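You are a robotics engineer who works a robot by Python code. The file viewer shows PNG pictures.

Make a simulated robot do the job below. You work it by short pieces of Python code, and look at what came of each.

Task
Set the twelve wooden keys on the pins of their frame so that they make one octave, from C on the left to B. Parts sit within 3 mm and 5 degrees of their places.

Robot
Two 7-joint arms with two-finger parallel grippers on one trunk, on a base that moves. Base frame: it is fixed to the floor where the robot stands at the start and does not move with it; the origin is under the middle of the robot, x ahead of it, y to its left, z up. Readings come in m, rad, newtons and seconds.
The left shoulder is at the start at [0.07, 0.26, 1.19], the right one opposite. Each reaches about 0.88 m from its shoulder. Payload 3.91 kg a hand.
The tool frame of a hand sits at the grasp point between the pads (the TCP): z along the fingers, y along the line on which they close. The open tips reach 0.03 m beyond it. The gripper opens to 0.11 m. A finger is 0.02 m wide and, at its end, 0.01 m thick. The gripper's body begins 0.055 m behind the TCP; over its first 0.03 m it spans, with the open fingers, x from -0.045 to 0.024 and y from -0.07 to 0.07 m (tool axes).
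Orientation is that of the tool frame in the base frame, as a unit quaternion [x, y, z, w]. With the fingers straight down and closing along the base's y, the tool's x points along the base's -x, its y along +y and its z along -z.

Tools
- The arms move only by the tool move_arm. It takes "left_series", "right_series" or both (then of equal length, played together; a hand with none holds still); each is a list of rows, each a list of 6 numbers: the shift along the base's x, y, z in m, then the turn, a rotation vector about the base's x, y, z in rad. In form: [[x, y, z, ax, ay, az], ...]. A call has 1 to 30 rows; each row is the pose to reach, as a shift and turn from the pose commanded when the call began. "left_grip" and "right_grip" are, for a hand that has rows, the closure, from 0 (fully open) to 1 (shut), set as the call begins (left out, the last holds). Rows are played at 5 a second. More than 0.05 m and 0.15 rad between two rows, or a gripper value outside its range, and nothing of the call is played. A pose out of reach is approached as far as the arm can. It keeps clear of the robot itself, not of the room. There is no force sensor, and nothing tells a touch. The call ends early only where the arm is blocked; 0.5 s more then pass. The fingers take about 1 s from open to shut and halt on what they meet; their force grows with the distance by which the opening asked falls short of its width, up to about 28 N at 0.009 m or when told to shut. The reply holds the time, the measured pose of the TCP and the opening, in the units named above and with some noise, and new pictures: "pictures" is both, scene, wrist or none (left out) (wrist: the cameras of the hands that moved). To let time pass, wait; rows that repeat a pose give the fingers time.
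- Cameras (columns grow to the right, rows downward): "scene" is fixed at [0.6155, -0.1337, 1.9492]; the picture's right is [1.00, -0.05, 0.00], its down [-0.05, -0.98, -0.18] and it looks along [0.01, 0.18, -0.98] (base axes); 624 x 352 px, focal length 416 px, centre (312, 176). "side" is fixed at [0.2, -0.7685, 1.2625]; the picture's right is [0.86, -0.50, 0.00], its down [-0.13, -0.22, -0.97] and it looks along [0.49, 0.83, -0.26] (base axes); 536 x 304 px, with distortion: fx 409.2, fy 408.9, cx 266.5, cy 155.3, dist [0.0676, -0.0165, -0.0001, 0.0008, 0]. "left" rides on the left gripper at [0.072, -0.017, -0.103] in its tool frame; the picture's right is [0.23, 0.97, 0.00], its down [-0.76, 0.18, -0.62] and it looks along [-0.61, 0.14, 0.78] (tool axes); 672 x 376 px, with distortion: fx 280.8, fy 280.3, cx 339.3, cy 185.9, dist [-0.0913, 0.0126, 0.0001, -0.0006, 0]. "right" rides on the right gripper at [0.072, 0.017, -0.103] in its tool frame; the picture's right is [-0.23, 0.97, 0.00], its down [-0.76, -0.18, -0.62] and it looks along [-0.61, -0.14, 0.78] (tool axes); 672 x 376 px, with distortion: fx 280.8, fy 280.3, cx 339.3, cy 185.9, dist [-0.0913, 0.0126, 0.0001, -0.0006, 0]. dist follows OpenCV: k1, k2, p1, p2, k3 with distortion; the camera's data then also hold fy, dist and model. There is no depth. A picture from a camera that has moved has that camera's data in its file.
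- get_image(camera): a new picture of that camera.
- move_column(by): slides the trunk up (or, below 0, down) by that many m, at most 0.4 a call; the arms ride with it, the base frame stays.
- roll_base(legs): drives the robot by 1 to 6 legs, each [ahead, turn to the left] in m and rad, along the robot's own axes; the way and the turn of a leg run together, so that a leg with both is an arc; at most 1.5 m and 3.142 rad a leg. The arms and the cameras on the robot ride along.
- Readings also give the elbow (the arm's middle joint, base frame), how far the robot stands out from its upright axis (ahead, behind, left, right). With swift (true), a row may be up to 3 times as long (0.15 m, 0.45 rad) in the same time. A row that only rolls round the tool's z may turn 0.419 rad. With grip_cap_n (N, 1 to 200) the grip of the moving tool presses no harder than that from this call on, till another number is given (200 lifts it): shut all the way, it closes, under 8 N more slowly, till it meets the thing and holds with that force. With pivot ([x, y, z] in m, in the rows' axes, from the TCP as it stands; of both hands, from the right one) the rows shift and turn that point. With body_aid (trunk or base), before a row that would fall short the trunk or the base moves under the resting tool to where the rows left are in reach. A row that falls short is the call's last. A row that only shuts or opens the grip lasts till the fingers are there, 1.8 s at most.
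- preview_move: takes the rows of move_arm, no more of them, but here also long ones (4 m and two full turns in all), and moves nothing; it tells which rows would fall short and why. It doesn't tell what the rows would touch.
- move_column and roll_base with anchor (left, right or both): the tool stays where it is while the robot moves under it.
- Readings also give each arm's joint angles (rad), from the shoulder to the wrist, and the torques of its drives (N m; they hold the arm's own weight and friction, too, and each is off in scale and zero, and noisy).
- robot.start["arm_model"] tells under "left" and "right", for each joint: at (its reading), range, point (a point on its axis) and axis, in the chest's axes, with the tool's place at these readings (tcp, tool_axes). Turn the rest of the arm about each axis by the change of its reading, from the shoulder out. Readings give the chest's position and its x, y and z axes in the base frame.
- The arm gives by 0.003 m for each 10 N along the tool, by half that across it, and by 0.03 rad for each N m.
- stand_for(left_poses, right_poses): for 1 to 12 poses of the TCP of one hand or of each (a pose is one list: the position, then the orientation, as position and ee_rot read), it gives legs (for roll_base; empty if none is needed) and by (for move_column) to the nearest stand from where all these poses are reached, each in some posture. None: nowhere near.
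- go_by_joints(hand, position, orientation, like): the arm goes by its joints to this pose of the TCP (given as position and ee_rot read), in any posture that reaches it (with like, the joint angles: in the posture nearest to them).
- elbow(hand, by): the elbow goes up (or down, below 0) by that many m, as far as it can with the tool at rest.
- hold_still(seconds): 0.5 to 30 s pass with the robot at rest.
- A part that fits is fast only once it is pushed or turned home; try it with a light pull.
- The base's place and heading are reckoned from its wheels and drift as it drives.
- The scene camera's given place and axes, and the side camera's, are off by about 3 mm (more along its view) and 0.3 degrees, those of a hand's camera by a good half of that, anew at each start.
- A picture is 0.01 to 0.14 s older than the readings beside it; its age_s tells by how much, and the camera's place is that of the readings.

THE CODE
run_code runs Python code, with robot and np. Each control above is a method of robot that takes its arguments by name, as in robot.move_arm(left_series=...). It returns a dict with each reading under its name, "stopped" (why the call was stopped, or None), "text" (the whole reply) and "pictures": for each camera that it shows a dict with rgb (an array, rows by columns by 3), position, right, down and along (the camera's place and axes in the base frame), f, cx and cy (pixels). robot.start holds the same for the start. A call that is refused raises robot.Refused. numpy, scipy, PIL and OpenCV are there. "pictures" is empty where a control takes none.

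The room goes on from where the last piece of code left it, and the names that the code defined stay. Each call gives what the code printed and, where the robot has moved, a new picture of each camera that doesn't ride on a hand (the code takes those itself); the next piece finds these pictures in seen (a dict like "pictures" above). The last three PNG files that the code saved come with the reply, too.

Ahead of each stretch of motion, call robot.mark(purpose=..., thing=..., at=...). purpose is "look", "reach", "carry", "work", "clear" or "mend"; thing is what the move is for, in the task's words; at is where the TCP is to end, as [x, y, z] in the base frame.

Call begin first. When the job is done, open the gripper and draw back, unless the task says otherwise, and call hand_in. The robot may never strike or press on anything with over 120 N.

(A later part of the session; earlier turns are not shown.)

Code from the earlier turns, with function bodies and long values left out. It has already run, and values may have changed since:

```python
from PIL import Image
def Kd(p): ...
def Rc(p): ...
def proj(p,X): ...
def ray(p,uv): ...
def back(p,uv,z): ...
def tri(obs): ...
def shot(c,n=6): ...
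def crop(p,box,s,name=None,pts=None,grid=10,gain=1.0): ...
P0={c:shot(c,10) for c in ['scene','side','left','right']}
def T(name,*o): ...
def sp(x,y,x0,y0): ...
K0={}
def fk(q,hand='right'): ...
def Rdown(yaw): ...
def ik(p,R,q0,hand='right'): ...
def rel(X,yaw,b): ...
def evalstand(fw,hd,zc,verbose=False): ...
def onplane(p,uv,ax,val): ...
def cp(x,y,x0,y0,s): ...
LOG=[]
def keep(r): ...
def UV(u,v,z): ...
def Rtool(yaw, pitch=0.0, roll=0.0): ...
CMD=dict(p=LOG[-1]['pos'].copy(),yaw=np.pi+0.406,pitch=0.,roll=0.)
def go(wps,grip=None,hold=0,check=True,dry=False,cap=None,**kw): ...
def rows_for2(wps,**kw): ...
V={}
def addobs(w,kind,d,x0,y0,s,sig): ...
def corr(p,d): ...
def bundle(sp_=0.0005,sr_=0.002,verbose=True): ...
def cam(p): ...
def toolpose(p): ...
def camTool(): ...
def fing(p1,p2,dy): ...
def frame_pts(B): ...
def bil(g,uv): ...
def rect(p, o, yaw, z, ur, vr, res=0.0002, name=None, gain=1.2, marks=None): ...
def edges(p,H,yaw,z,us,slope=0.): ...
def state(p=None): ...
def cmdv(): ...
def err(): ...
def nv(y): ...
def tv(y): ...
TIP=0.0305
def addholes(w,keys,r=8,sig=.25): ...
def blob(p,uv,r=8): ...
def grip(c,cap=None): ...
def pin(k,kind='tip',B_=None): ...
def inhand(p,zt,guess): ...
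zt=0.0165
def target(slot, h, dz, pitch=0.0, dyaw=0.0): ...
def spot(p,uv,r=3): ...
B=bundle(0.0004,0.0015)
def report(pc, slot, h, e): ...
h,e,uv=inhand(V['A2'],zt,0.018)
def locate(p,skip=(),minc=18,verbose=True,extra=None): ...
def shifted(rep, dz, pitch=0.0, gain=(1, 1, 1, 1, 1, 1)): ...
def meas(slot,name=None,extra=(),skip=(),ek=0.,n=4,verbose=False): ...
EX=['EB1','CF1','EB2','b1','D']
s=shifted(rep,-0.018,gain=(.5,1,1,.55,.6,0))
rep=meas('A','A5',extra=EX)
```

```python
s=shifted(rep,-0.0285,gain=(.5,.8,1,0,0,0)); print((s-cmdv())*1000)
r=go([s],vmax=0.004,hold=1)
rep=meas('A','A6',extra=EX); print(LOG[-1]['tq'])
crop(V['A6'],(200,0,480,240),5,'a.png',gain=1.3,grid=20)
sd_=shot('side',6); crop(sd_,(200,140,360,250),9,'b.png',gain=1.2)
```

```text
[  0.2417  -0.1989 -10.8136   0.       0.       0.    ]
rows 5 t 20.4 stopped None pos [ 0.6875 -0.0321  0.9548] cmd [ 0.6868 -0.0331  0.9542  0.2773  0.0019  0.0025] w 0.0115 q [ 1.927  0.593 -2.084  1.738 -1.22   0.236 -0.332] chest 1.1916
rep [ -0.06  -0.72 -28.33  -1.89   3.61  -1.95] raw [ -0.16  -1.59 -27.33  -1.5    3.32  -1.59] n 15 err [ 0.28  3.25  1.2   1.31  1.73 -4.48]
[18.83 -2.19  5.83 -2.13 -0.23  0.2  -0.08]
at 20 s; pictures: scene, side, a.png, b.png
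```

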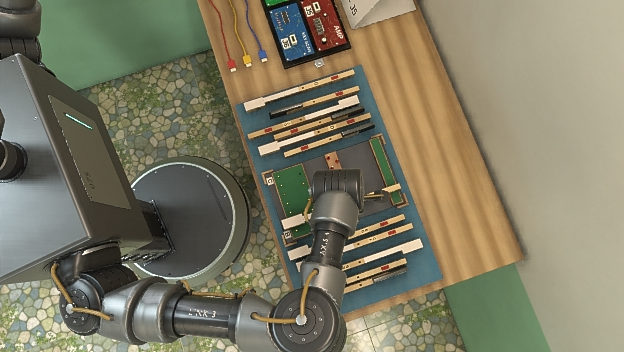

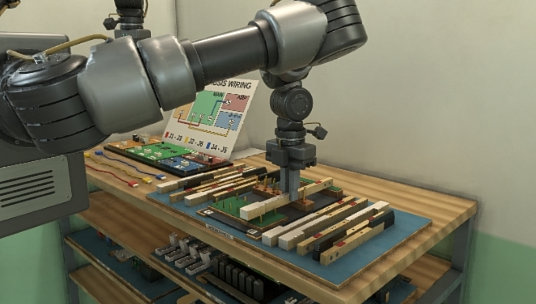

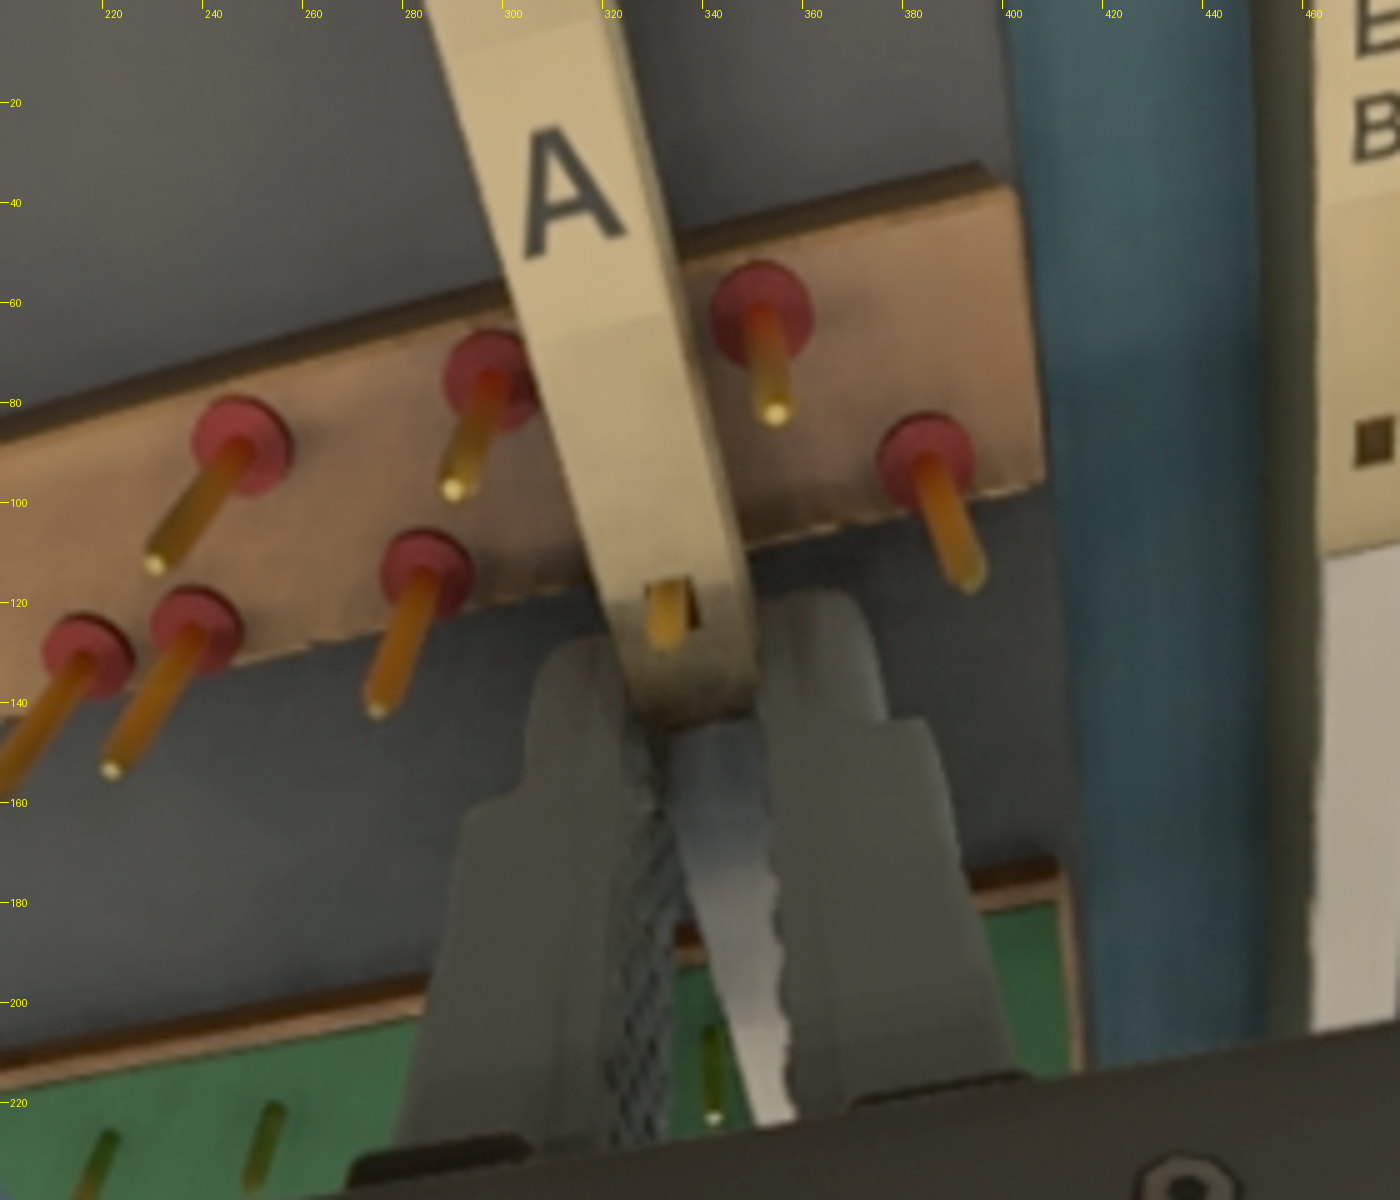

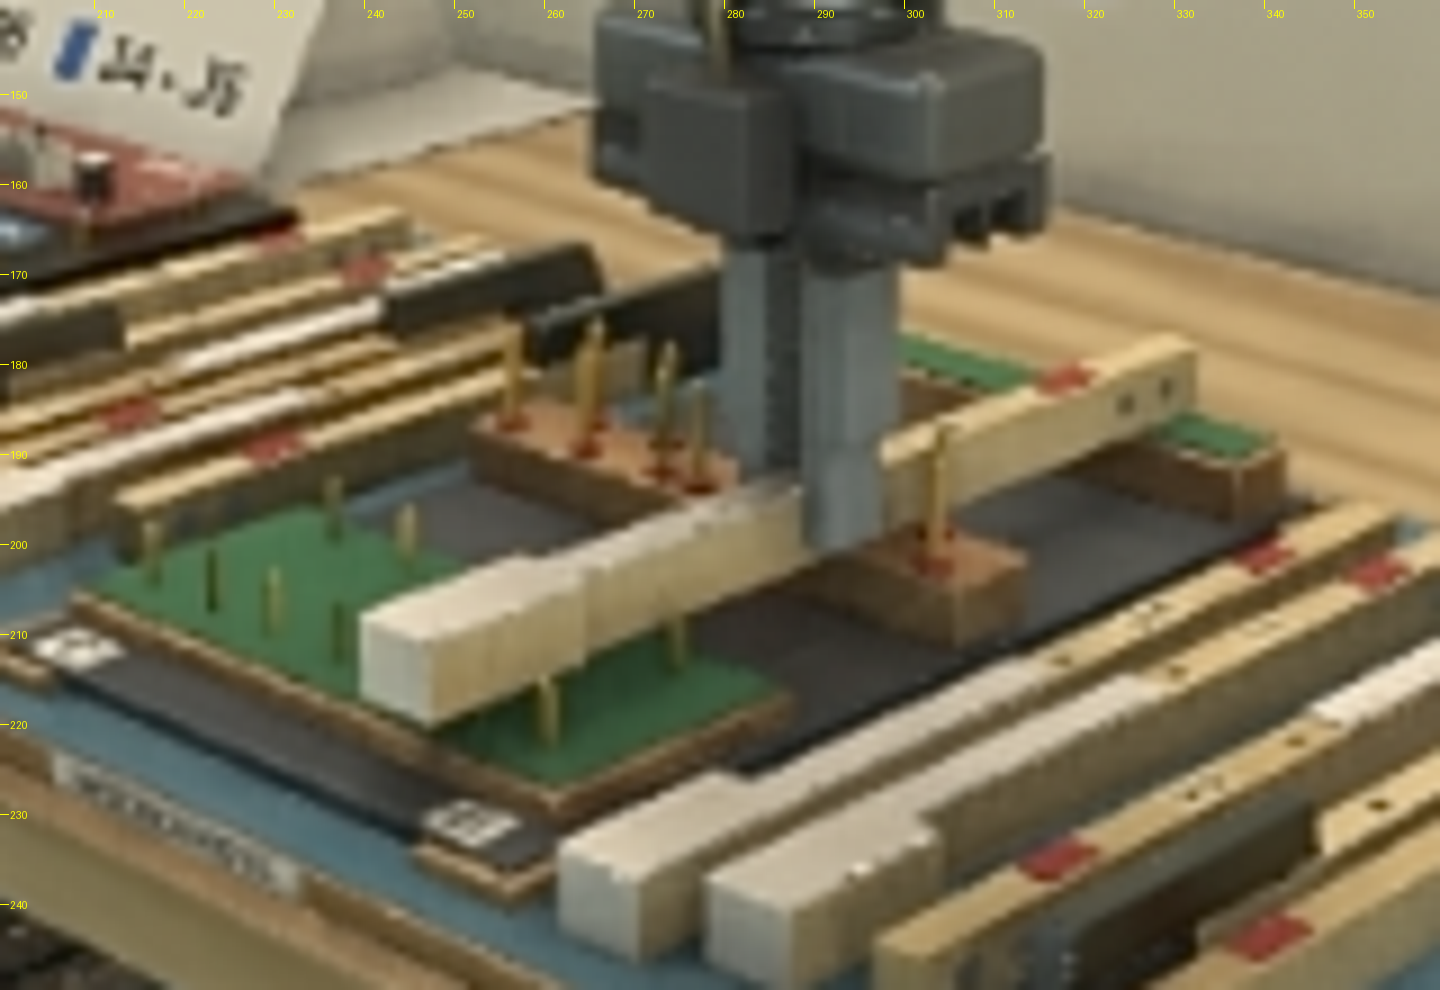

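```python
E0=np.array([.0008,.0033,.0005,0,0,0])
KEY={k:[np.r_[B['h'+k],B['z'][3]],K0[k][1]+0.003] for k in K0 if 'h'+k in B}
KEY['G']=[np.array([0.6153,0.2903,B['z'][3]]),0.279]; KEY['b3']=[np.array([0.6422,0.2506,B['z'][3]]),K0['b3'][1]+0.003]
def graspat(k,off,depth):
    H,y=KEY[k]; return np.r_[H+off*nv(y)+np.array([0,0,TIP-depth]),y,0,0]
def release(w=0.0175):
    robot.mark(purpose='clear',thing=THING,at=(CMD['p']+[0,0,0.035]).tolist()); return grip((0.1105-w)/0.11)
def transit(tg,rise=0.035,ztop=1.0,zdrop=0.02,**kw):
    s=cmdv(); up=s.copy(); up[2]+=rise; up[4:]=0
    top=tg.copy(); top[2]+=zdrop
    mid=(up+top)/2; mid[2]=max(ztop,mid[2])
    return go([up,mid,top,tg],**kw)
THING='key A'
release()
V['A7']=shot('right',4)
tg=graspat('G',-0.018,-0.022)
robot.mark(purpose='reach',thing='key G',at=graspat('G',-0.018,0.014)[:3].tolist())
r=transit(tg-E0,ztop=1.005,hold=1)
V['G0']=shot('right',6)
crop(V['A7'],(200,0,480,240),4,'a.png',gain=1.3,grid=20)
crop(V['G0'],(0,0,672,376),2,'b.png',grid=50,pts=proj(cam(V['G0']),[KEY[k][0] for k in KEY]))
```

```text
grip 0.0169 t 21.1 None
rows 12 t 24.0 stopped None pos [0.5977 0.2846 0.9648] cmd [0.5972 0.282  0.9625 0.279  0.     0.    ] w 0.0169 q [ 1.857 -0.26  -2.087  1.011 -1.203  0.539 -0.145] chest 1.1893
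at 24 s; pictures: scene, side, a.png, b.png
```

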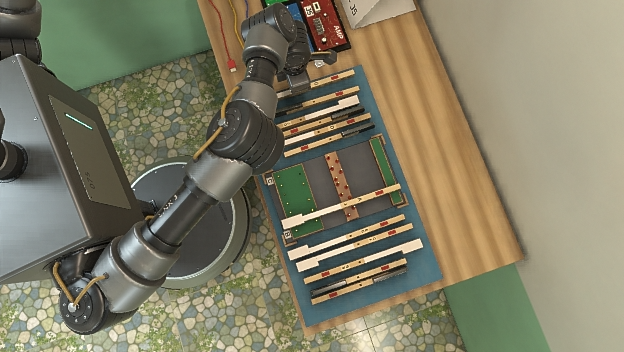

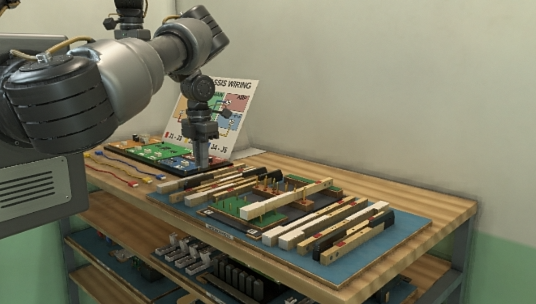

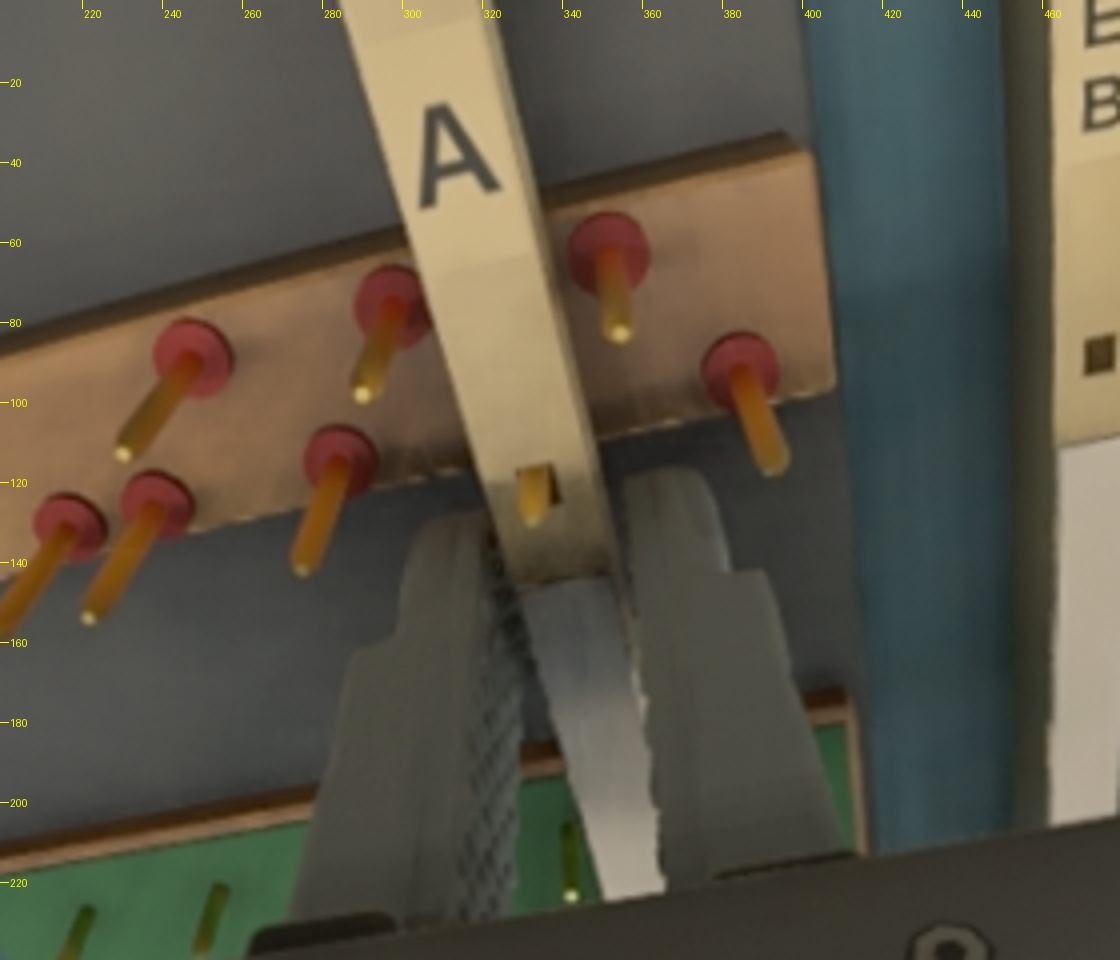

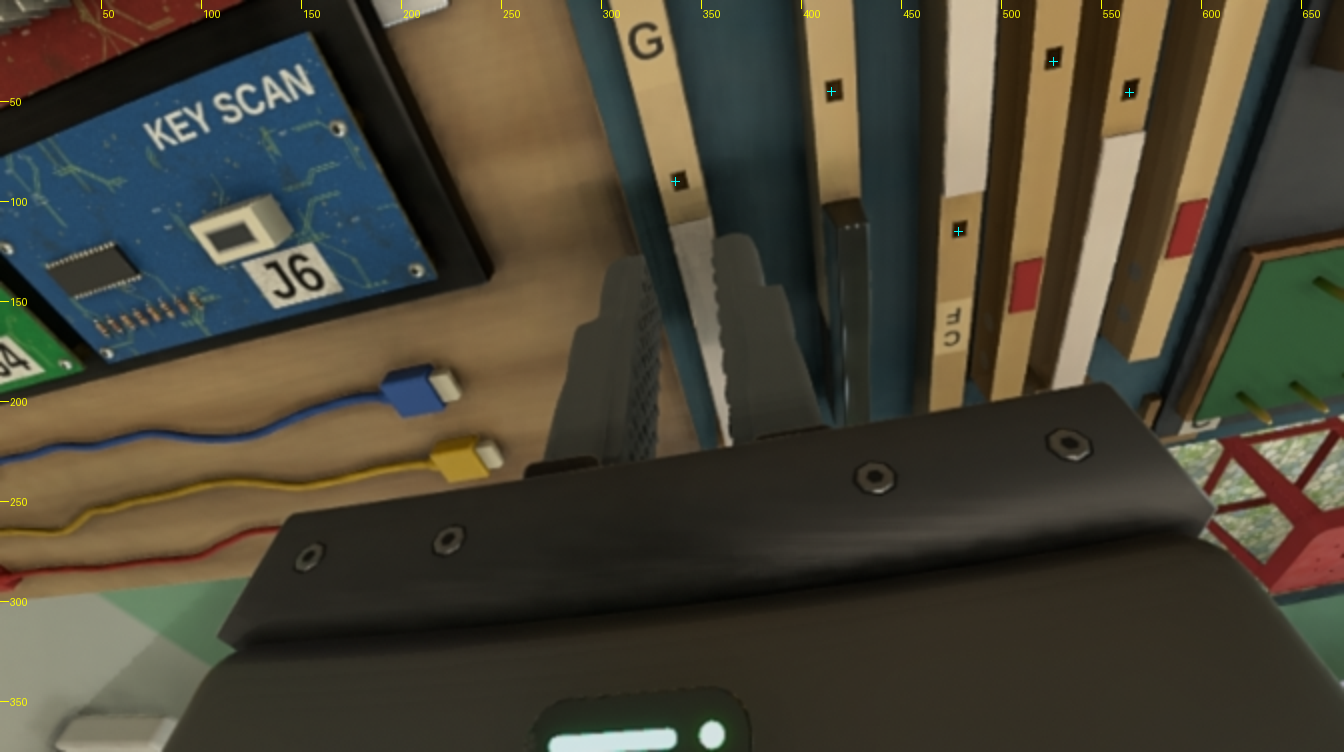

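```python
def ledge(p,H,yaw,z,us):
    e=edges(p,H,yaw,z,us); o=e['raw']; return e
def aim(k,p,off,depth,side=0.,fit=None):
    c=cam(fit or p); H,y=KEY[k]
    uv=blob(p,proj(c,[H])[0],9); H2=back(c,[uv],B['z'][3])[0]
    e=edges(c,H2,y,H2[2],np.r_[-0.008,-0.006,np.arange(0.006,0.05,0.002)])
    print(k,'hole moved',np.round((H2-H)*1000,2),'dyaw',round(e['dyaw'],4),'w',round(e['width'],4),'rms',round(e['rms']*1000,3),e['n'])
    if e['rms']<0.0002 and e['n']>=6: y=y+e['dyaw']
    KEY[k]=[H2,y]; tg=graspat(k,off,depth); tg[3]+=2*np.pi*np.round((CMD['yaw']-tg[3])/2/np.pi); tg[:3]+=side*tv(y)
    st_=state(fit or p); cv=cmdv(); tipv=np.array([0,0,TIP])
    E=(st_[:3]+Rtool(*st_[3:])@tipv)-(cv[:3]+Rtool(*cv[3:])@tipv); print('E',np.round(E*1000,2),np.round((st_-cv)[3:]*1000,1))
    s=tg.copy(); s[:3]-=E
    return s,tg
def down(s,vmax=0.015):
    m=s.copy(); m[2]=CMD['p'][2]-0.012
    return go([m,s],vmax=vmax)
THING='key G'
s,tg=aim('G',V['G0'],-0.018,0.014)
r=down(s)
V['G1']=shot('right',2); print((state()-tg)*1000)
crop(V['G1'],(240,0,520,240),5,'a.png',gain=1.5,grid=20)
grip(1.0)
V['G2']=shot('right',4); print((state()-tg)*1000)
zt=state(V['G2'])[2]-B['z'][3]; h,e,uv=inhand(V['G2'],zt,0.018); print(zt,h,{k:e[k] for k in e if k!='raw'},e['raw'][:,1].mean())
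```

```text
G hole moved [ 0.34 -1.16  0.  ] dyaw 0.0032 w 0.0128 rms 0.034 21
E [-0.93  4.58  2.27] [ 1.4  2.  -2.6]
rows 4 t 25.4 stopped None pos [0.6012 0.2808 0.9258] cmd [0.5993 0.2796 0.9248 0.2822 0.     0.    ] w 0.0169 q [ 1.785 -0.253 -2.108  1.005 -1.166  0.483 -0.141] chest 1.1893
[ 3.7321 -2.4447 -0.5393 -2.0643  2.2528 -1.8543]
grip 0.0118 t 25.9 None
[ 3.9419 -2.2042 -0.7438 -1.5806  2.2611 -2.0959]
0.015756150242372313 [0.0167 0.     0.0158] {'dyaw': np.float64(-0.008073579469231028), 'off': np.float64(-8.573567078531582e-05), 'width': np.float64(0.012528804449360024), 'rms': np.float64(1.5157533495460906e-05), 'n': 17} -0.006529612753742465
at 26 s; pictures: scene, side, a.png
```

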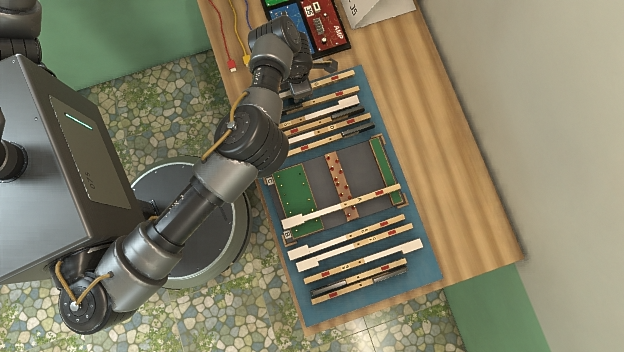

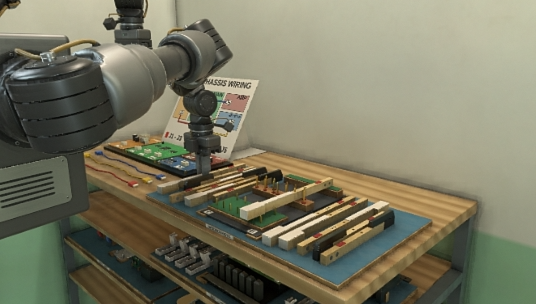

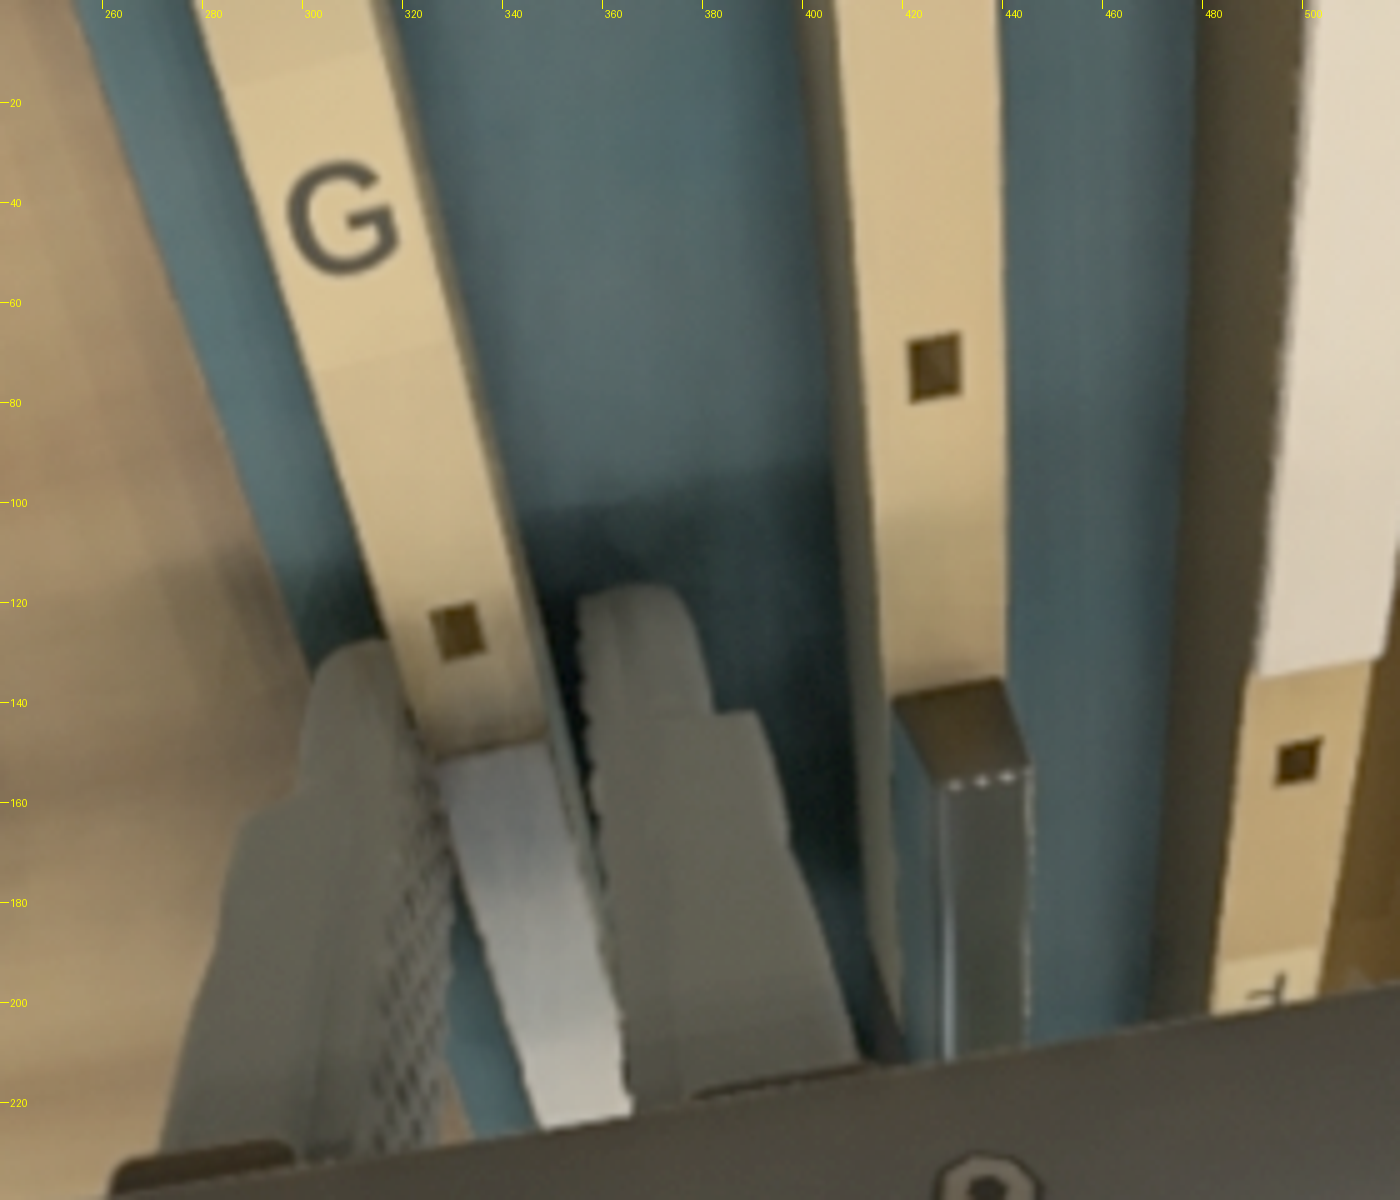

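```python
c=cam(V['G1']); zk=B['z'][3]
Hb=back(c,[blob(V['G1'],(426,73),10)],zk)[0]; yb=KEY['b3'][1]+edges(c,Hb,KEY['b3'][1],zk,np.arange(-0.025,0.025,.002))['dyaw']; print(edges(c,Hb,yb,zk,np.arange(-0.025,0.025,.002))['width'],yb)
uvz=lambda X:np.c_[(X-Hb)@nv(yb),(X-Hb)@tv(yb),X[:,2]-zk]*1000
print(uvz(back(c,[cp(890,697,240,0,5),cp(1000,678,240,0,5)],zk)))
for dz in (0.009,0.011,0.013): print(uvz(back(c,[cp(936,788,240,0,5),cp(1030,768,240,0,5),cp(940,1055,240,0,5),cp(1029,1040,240,0,5)],zk+dz)))
EF=np.array([.0004,.0035,.0005,0,0,0])
def carry(slot,h,dz=0.004,rise=0.04,ztop=0.02,pitch=0.,hold=3,via=None,dry=False,vmax=0.035):
    tg=target(slot,h,dz,pitch)-EF; s=cmdv(); up=s.copy(); up[2]+=rise
    top=tg.copy(); top[2]+=ztop; mid=(s+top)/2; mid[2]=top[2]-0.002
    near=tg.copy(); near[2]+=0.004
    if not dry: robot.mark(purpose='carry',thing=THING,at=target(slot,h,-0.029)[:3].tolist())
    return go(([up,mid] if via is None else [up]+via)+[top,tg],vmax=vmax,hold=hold,dry=dry)
HAND=h
r=carry('G',h,hold=2)
p=shot('right',4); h,e,uv=inhand(p,zt,h[0]); HAND=h; print(h,e['dyaw'],e['width'],np.polyfit(e['raw'][:,0],e['raw'][:,1],1))
rep=meas('G','G3',extra=EX,verbose=True)
crop(V['G3'],(0,0,672,376),2,'a.png',grid=50)
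```

```text
0.01183041114983057 0.2659769804830781
[[-31.1195   5.3978   0.    ]
 [-31.2027  -5.2563   0.    ]]
[[-36.3263   3.3192   9.    ]
 [-35.923   -5.5011   9.    ]
 [-71.8067   3.5763   9.    ]
 [-71.7187  -6.1505   9.    ]]
[[-34.9018   3.782   11.    ]
 [-34.5058  -4.8779  11.    ]
 [-69.7374   4.0344  11.    ]
 [-69.651   -5.5156  11.    ]]
[[-33.4773   4.2448  13.    ]
 [-33.0886  -4.2548  13.    ]
 [-67.668    4.4926  13.    ]
 [-67.5832  -4.8807  13.    ]]
rows 14 t 29.0 stopped None pos [ 0.6815 -0.0051  0.989 ] cmd [ 0.6815 -0.0064  0.9866  0.2805  0.      0.    ] w 0.0 q [ 2.011  0.515 -2.122  1.724 -1.196  0.325 -0.278] chest 1.1905
code17:45: RuntimeWarning: invalid value encountered in scalar divide
  dd=sg*d*m; i=dd.argmax(); w=np.clip(dd-0.5*dd[i],0,None)*(abs(np.arange(len(vs))-i)<12); e.append((w*vs).sum()/w.sum())
[0.0208 0.0015 0.0158] nan nan [nan nan]
fit [-0.55  0.15  0.53  0.35  0.04  0.99] {'C': 0.24, 'C#': 0.07, 'D': 0.09, 'D#': 0.1, 'E': 0.1, 'F': 0.15, 'F#': 0.27, 'G#': 0.02, 'A#': 0.15, 'B': 0.3, 'hEB1': 0.14, 'hCF1': 0.16, 'hEB2': 0.1, 'hb1': 0.03, 'hD': 0.05}
rep [ 4.25 -2.3   4.67 -2.19  1.56 -2.74] raw [ 4.52 -2.88  5.01 -1.44  1.36 -2.03] n 15 err [ 0.64  2.9   1.14 -2.19  1.56 -2.74]
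at 29 s; pictures: scene, side, a.png
```

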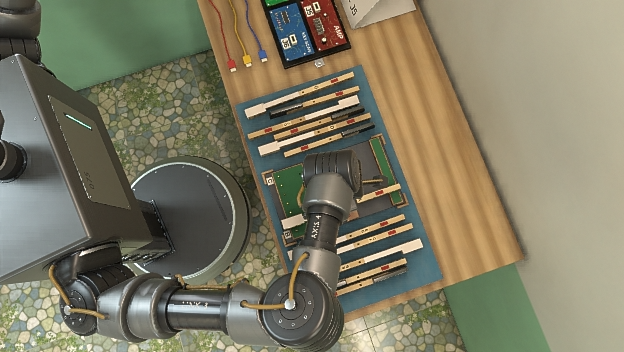

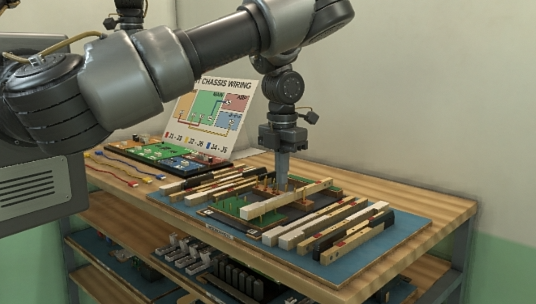

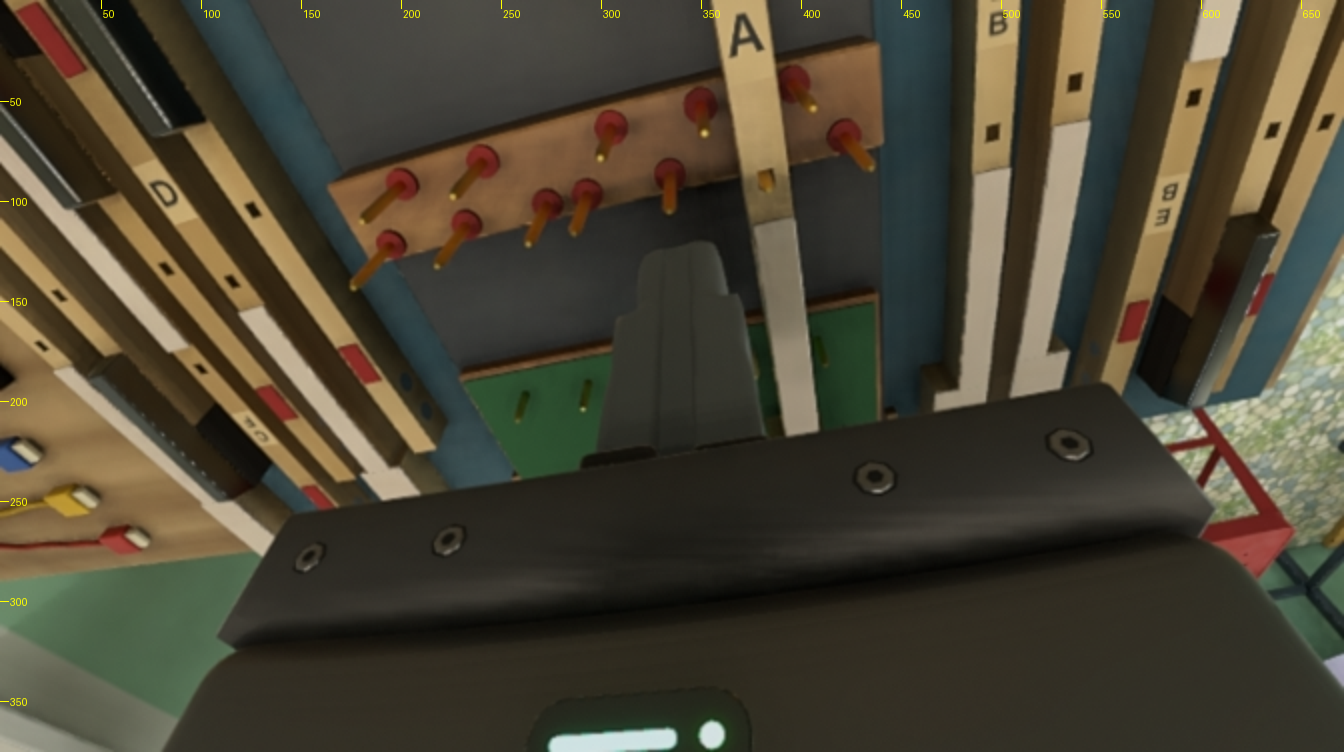

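```python
S1=shot('scene',8); D1=shot('side',8)
a=crop(P0['scene'],(230,55,400,135),9); b=crop(S1,(230,55,400,135),9)
Image.fromarray(np.vstack([np.array(a),np.array(b)])).save('a.png')
a=crop(V['G2'],(260,60,420,230),6,gain=1.6); b=crop(V['A1'],(260,60,420,230),6,gain=1.6)
Image.fromarray(np.hstack([np.array(a),np.array(b)])).save('b.png')
a=crop(P0['side'],(135,150,285,220),10); b=crop(D1,(135,150,285,220),10)
Image.fromarray(np.vstack([np.array(a),np.array(b)])).save('c.png')
for l in LOG[-6:]: print(l['t'],l['w'],l['pos'],l['tq'])
print(r['text'])
```

```text
20.4 0.0115 [ 0.6875 -0.0321  0.9548] [18.83 -2.19  5.83 -2.13 -0.23  0.2  -0.08]
21.1 0.0169 [ 0.6877 -0.0321  0.9546] [19.45 -2.75  5.78 -1.95 -0.18  0.12 -0.04]
24.0 0.0169 [0.5977 0.2846 0.9648] [21.85  4.88  4.37 -3.33 -0.14 -0.06  0.02]
25.4 0.0169 [0.6012 0.2808 0.9258] [22.09  3.33  4.26 -3.32 -0.09 -0.07 -0.01]
25.9 0.0118 [0.6014 0.281  0.9256] [21.59  3.09  4.47 -3.   -0.12  0.09  0.02]
29.0 0.0 [ 0.6815 -0.0051  0.989 ] [20.14 -2.62  5.76 -2.26 -0.13  0.02  0.  ]
clock: 29.0
left_position: [0.4862, 0.4981, 1.2018]
left_ee_rot: [-0.203, 0.979, 0.0, 0.0]
left_grip_width: 0.1099
left_joint angles: [2.386, 0.36, -2.26, 1.342, -1.461, 0.801, 2.327]
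left_joint torques: [13.34, -1.48, 6.33, -0.95, 0.12, 0.08, 0.1]
left_elbow: [0.2379, 0.4875, 1.4399]
right_position: [0.6815, -0.0051, 0.989]
right_ee_rot: [0.99, 0.138, 0.001, 0.001]
right_grip_width: 0.0
right_joint angles: [2.011, 0.515, -2.122, 1.724, -1.196, 0.325, -0.278]
right_joint torques: [20.14, -2.62, 5.76, -2.26, -0.13, 0.02, 0.0]
right_elbow: [0.6035, -0.2202, 1.322]
right joints allow a turn about the tool's z of: [3.316, -2.793]
trunk travel left (down, up): [-0.7, 0.24]
robot x, y, heading: [0.0775, 0.0164, 0.406]
stands out: [0.644, 0.284, 0.454, 0.504]
chest position: [0.079, 0.0159, 1.1905]
chest axes: [[0.9186, 0.3952, 0.0003], [-0.3952, 0.9186, 0.0002], [-0.0002, -0.0003, 1.0]]
at 29 s; pictures: a.png, b.png, c.png
```

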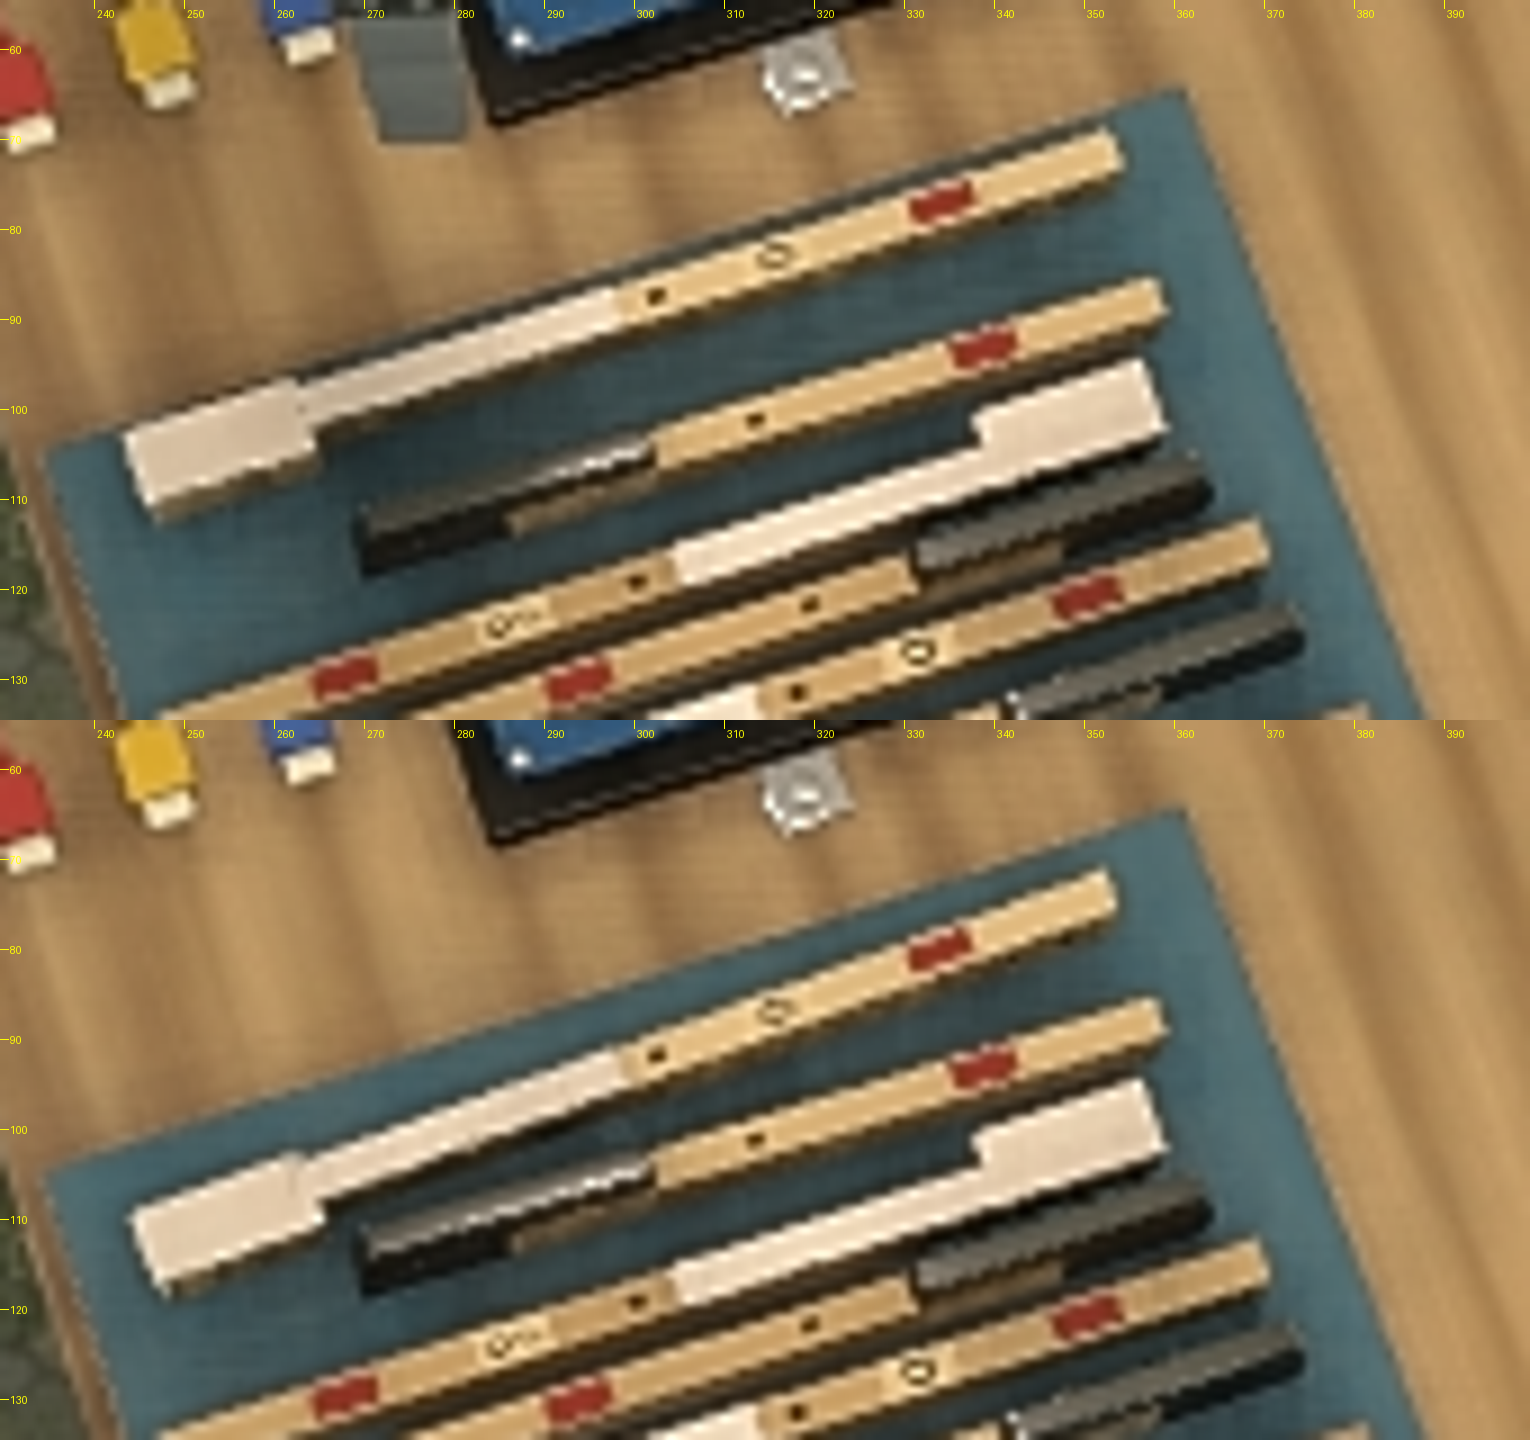

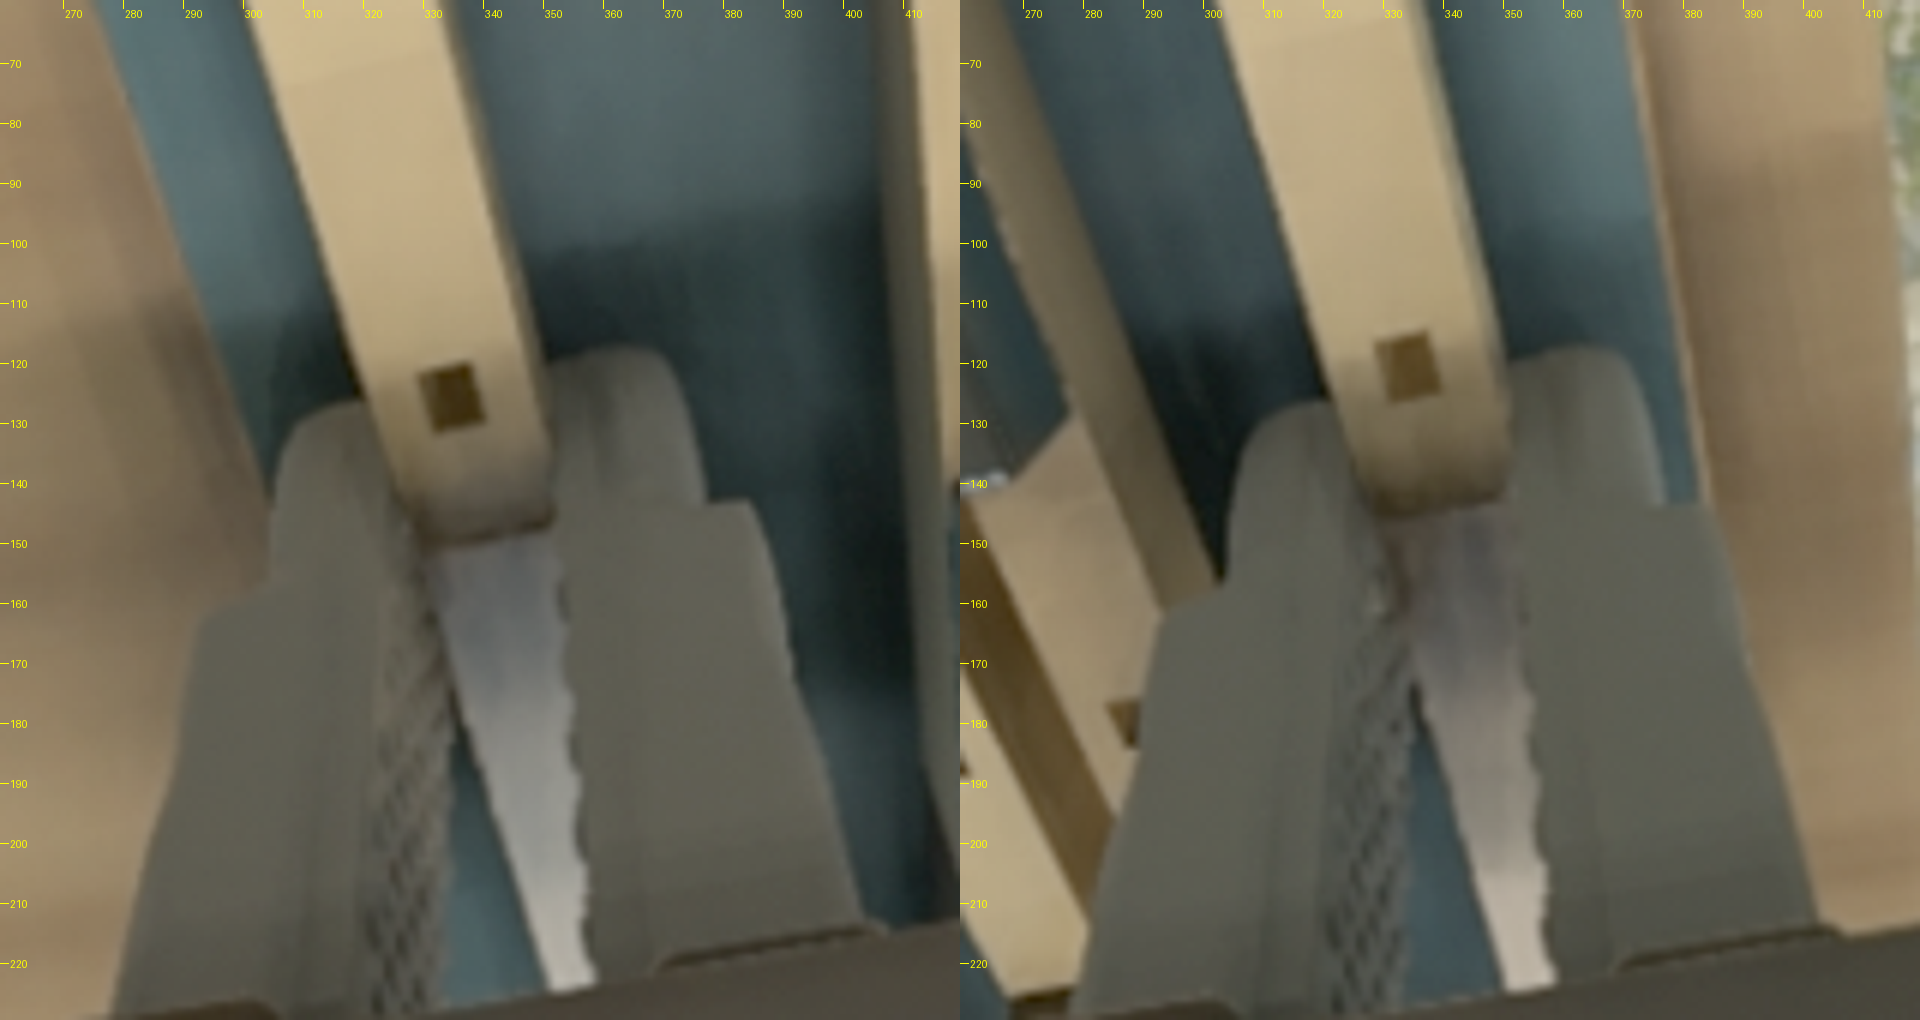

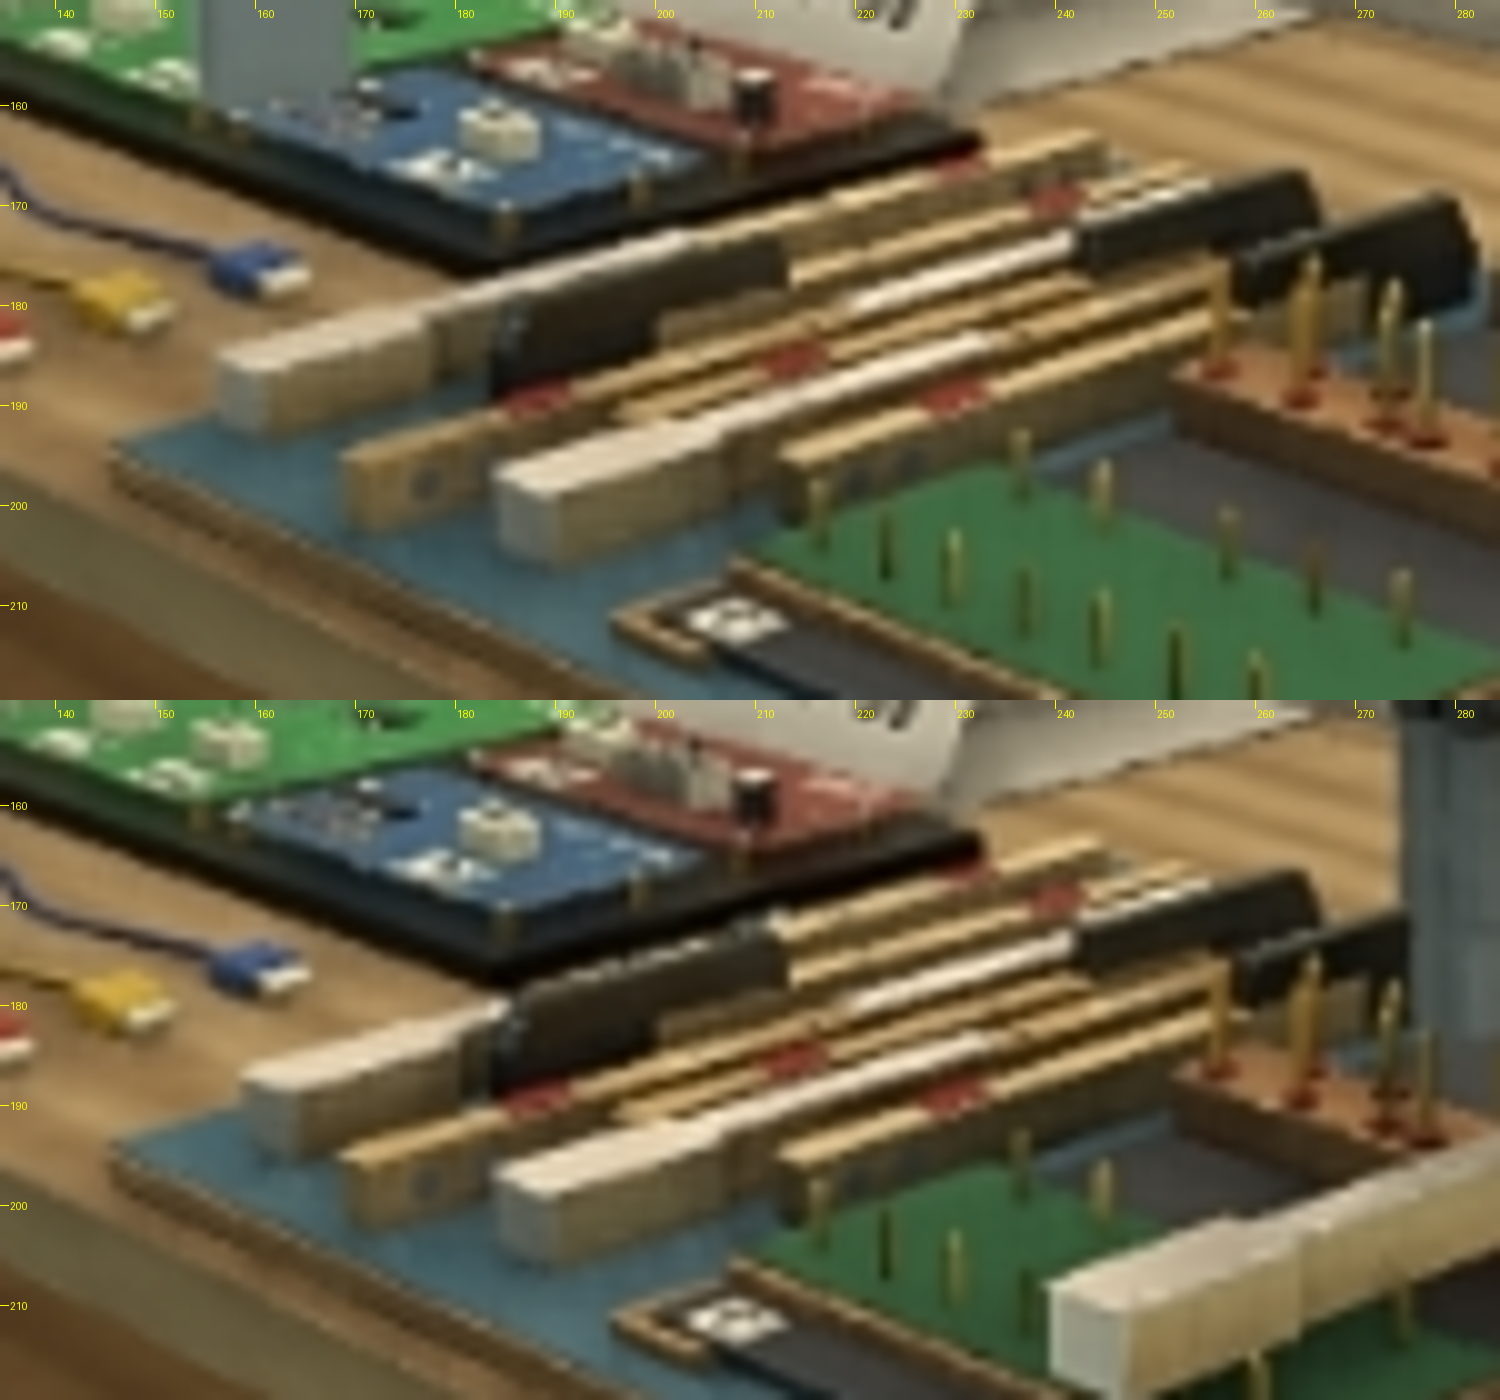

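```python
H,Er=back(S1,[cp(657,1056-720,230,55,9),cp(1111,888-720,230,55,9)],0.913); d=Er-H
KEY['G']=[np.r_[H[:2]+np.array([0.0037,-0.0003]),B['z'][3]],np.arctan2(d[1],d[0])+0.005]; print(KEY['G'])
EL=np.array([.001,.003,.001,0,0,0])
tg=graspat('G',-0.016,-0.018)
robot.mark(purpose='mend',thing='key G',at=graspat('G',-0.016,0.016)[:3].tolist())
s=cmdv(); top=tg-EL; top[2]+=0.02; mid=(s+top)/2; mid[2]=1.0
r=go([mid,top,tg-EL],grip=0.83,hold=2)
V['G4']=shot('right',6)
s,tg=aim('G',V['G4'],-0.016,0.016)
crop(V['G4'],(200,0,520,240),5,'a.png',gain=1.3,grid=20)
```

```text
[array([0.6153, 0.2769, 0.9105]), np.float64(0.3262268704224502)]
rows 11 t 31.7 stopped None pos [0.5983 0.269  0.9607] cmd [0.5991 0.2687 0.958  0.3262 0.     0.    ] w 0.0191 q [ 1.855 -0.206 -2.065  1.094 -1.197  0.497 -0.171] chest 1.1901
G hole moved [ 1.65 -0.85  0.  ] dyaw -0.0047 w 0.0126 rms 0.019 21
E [-0.05  1.78  1.55] [ 3.2 -1.9 -2.7]
at 32 s; pictures: scene, side, a.png
```

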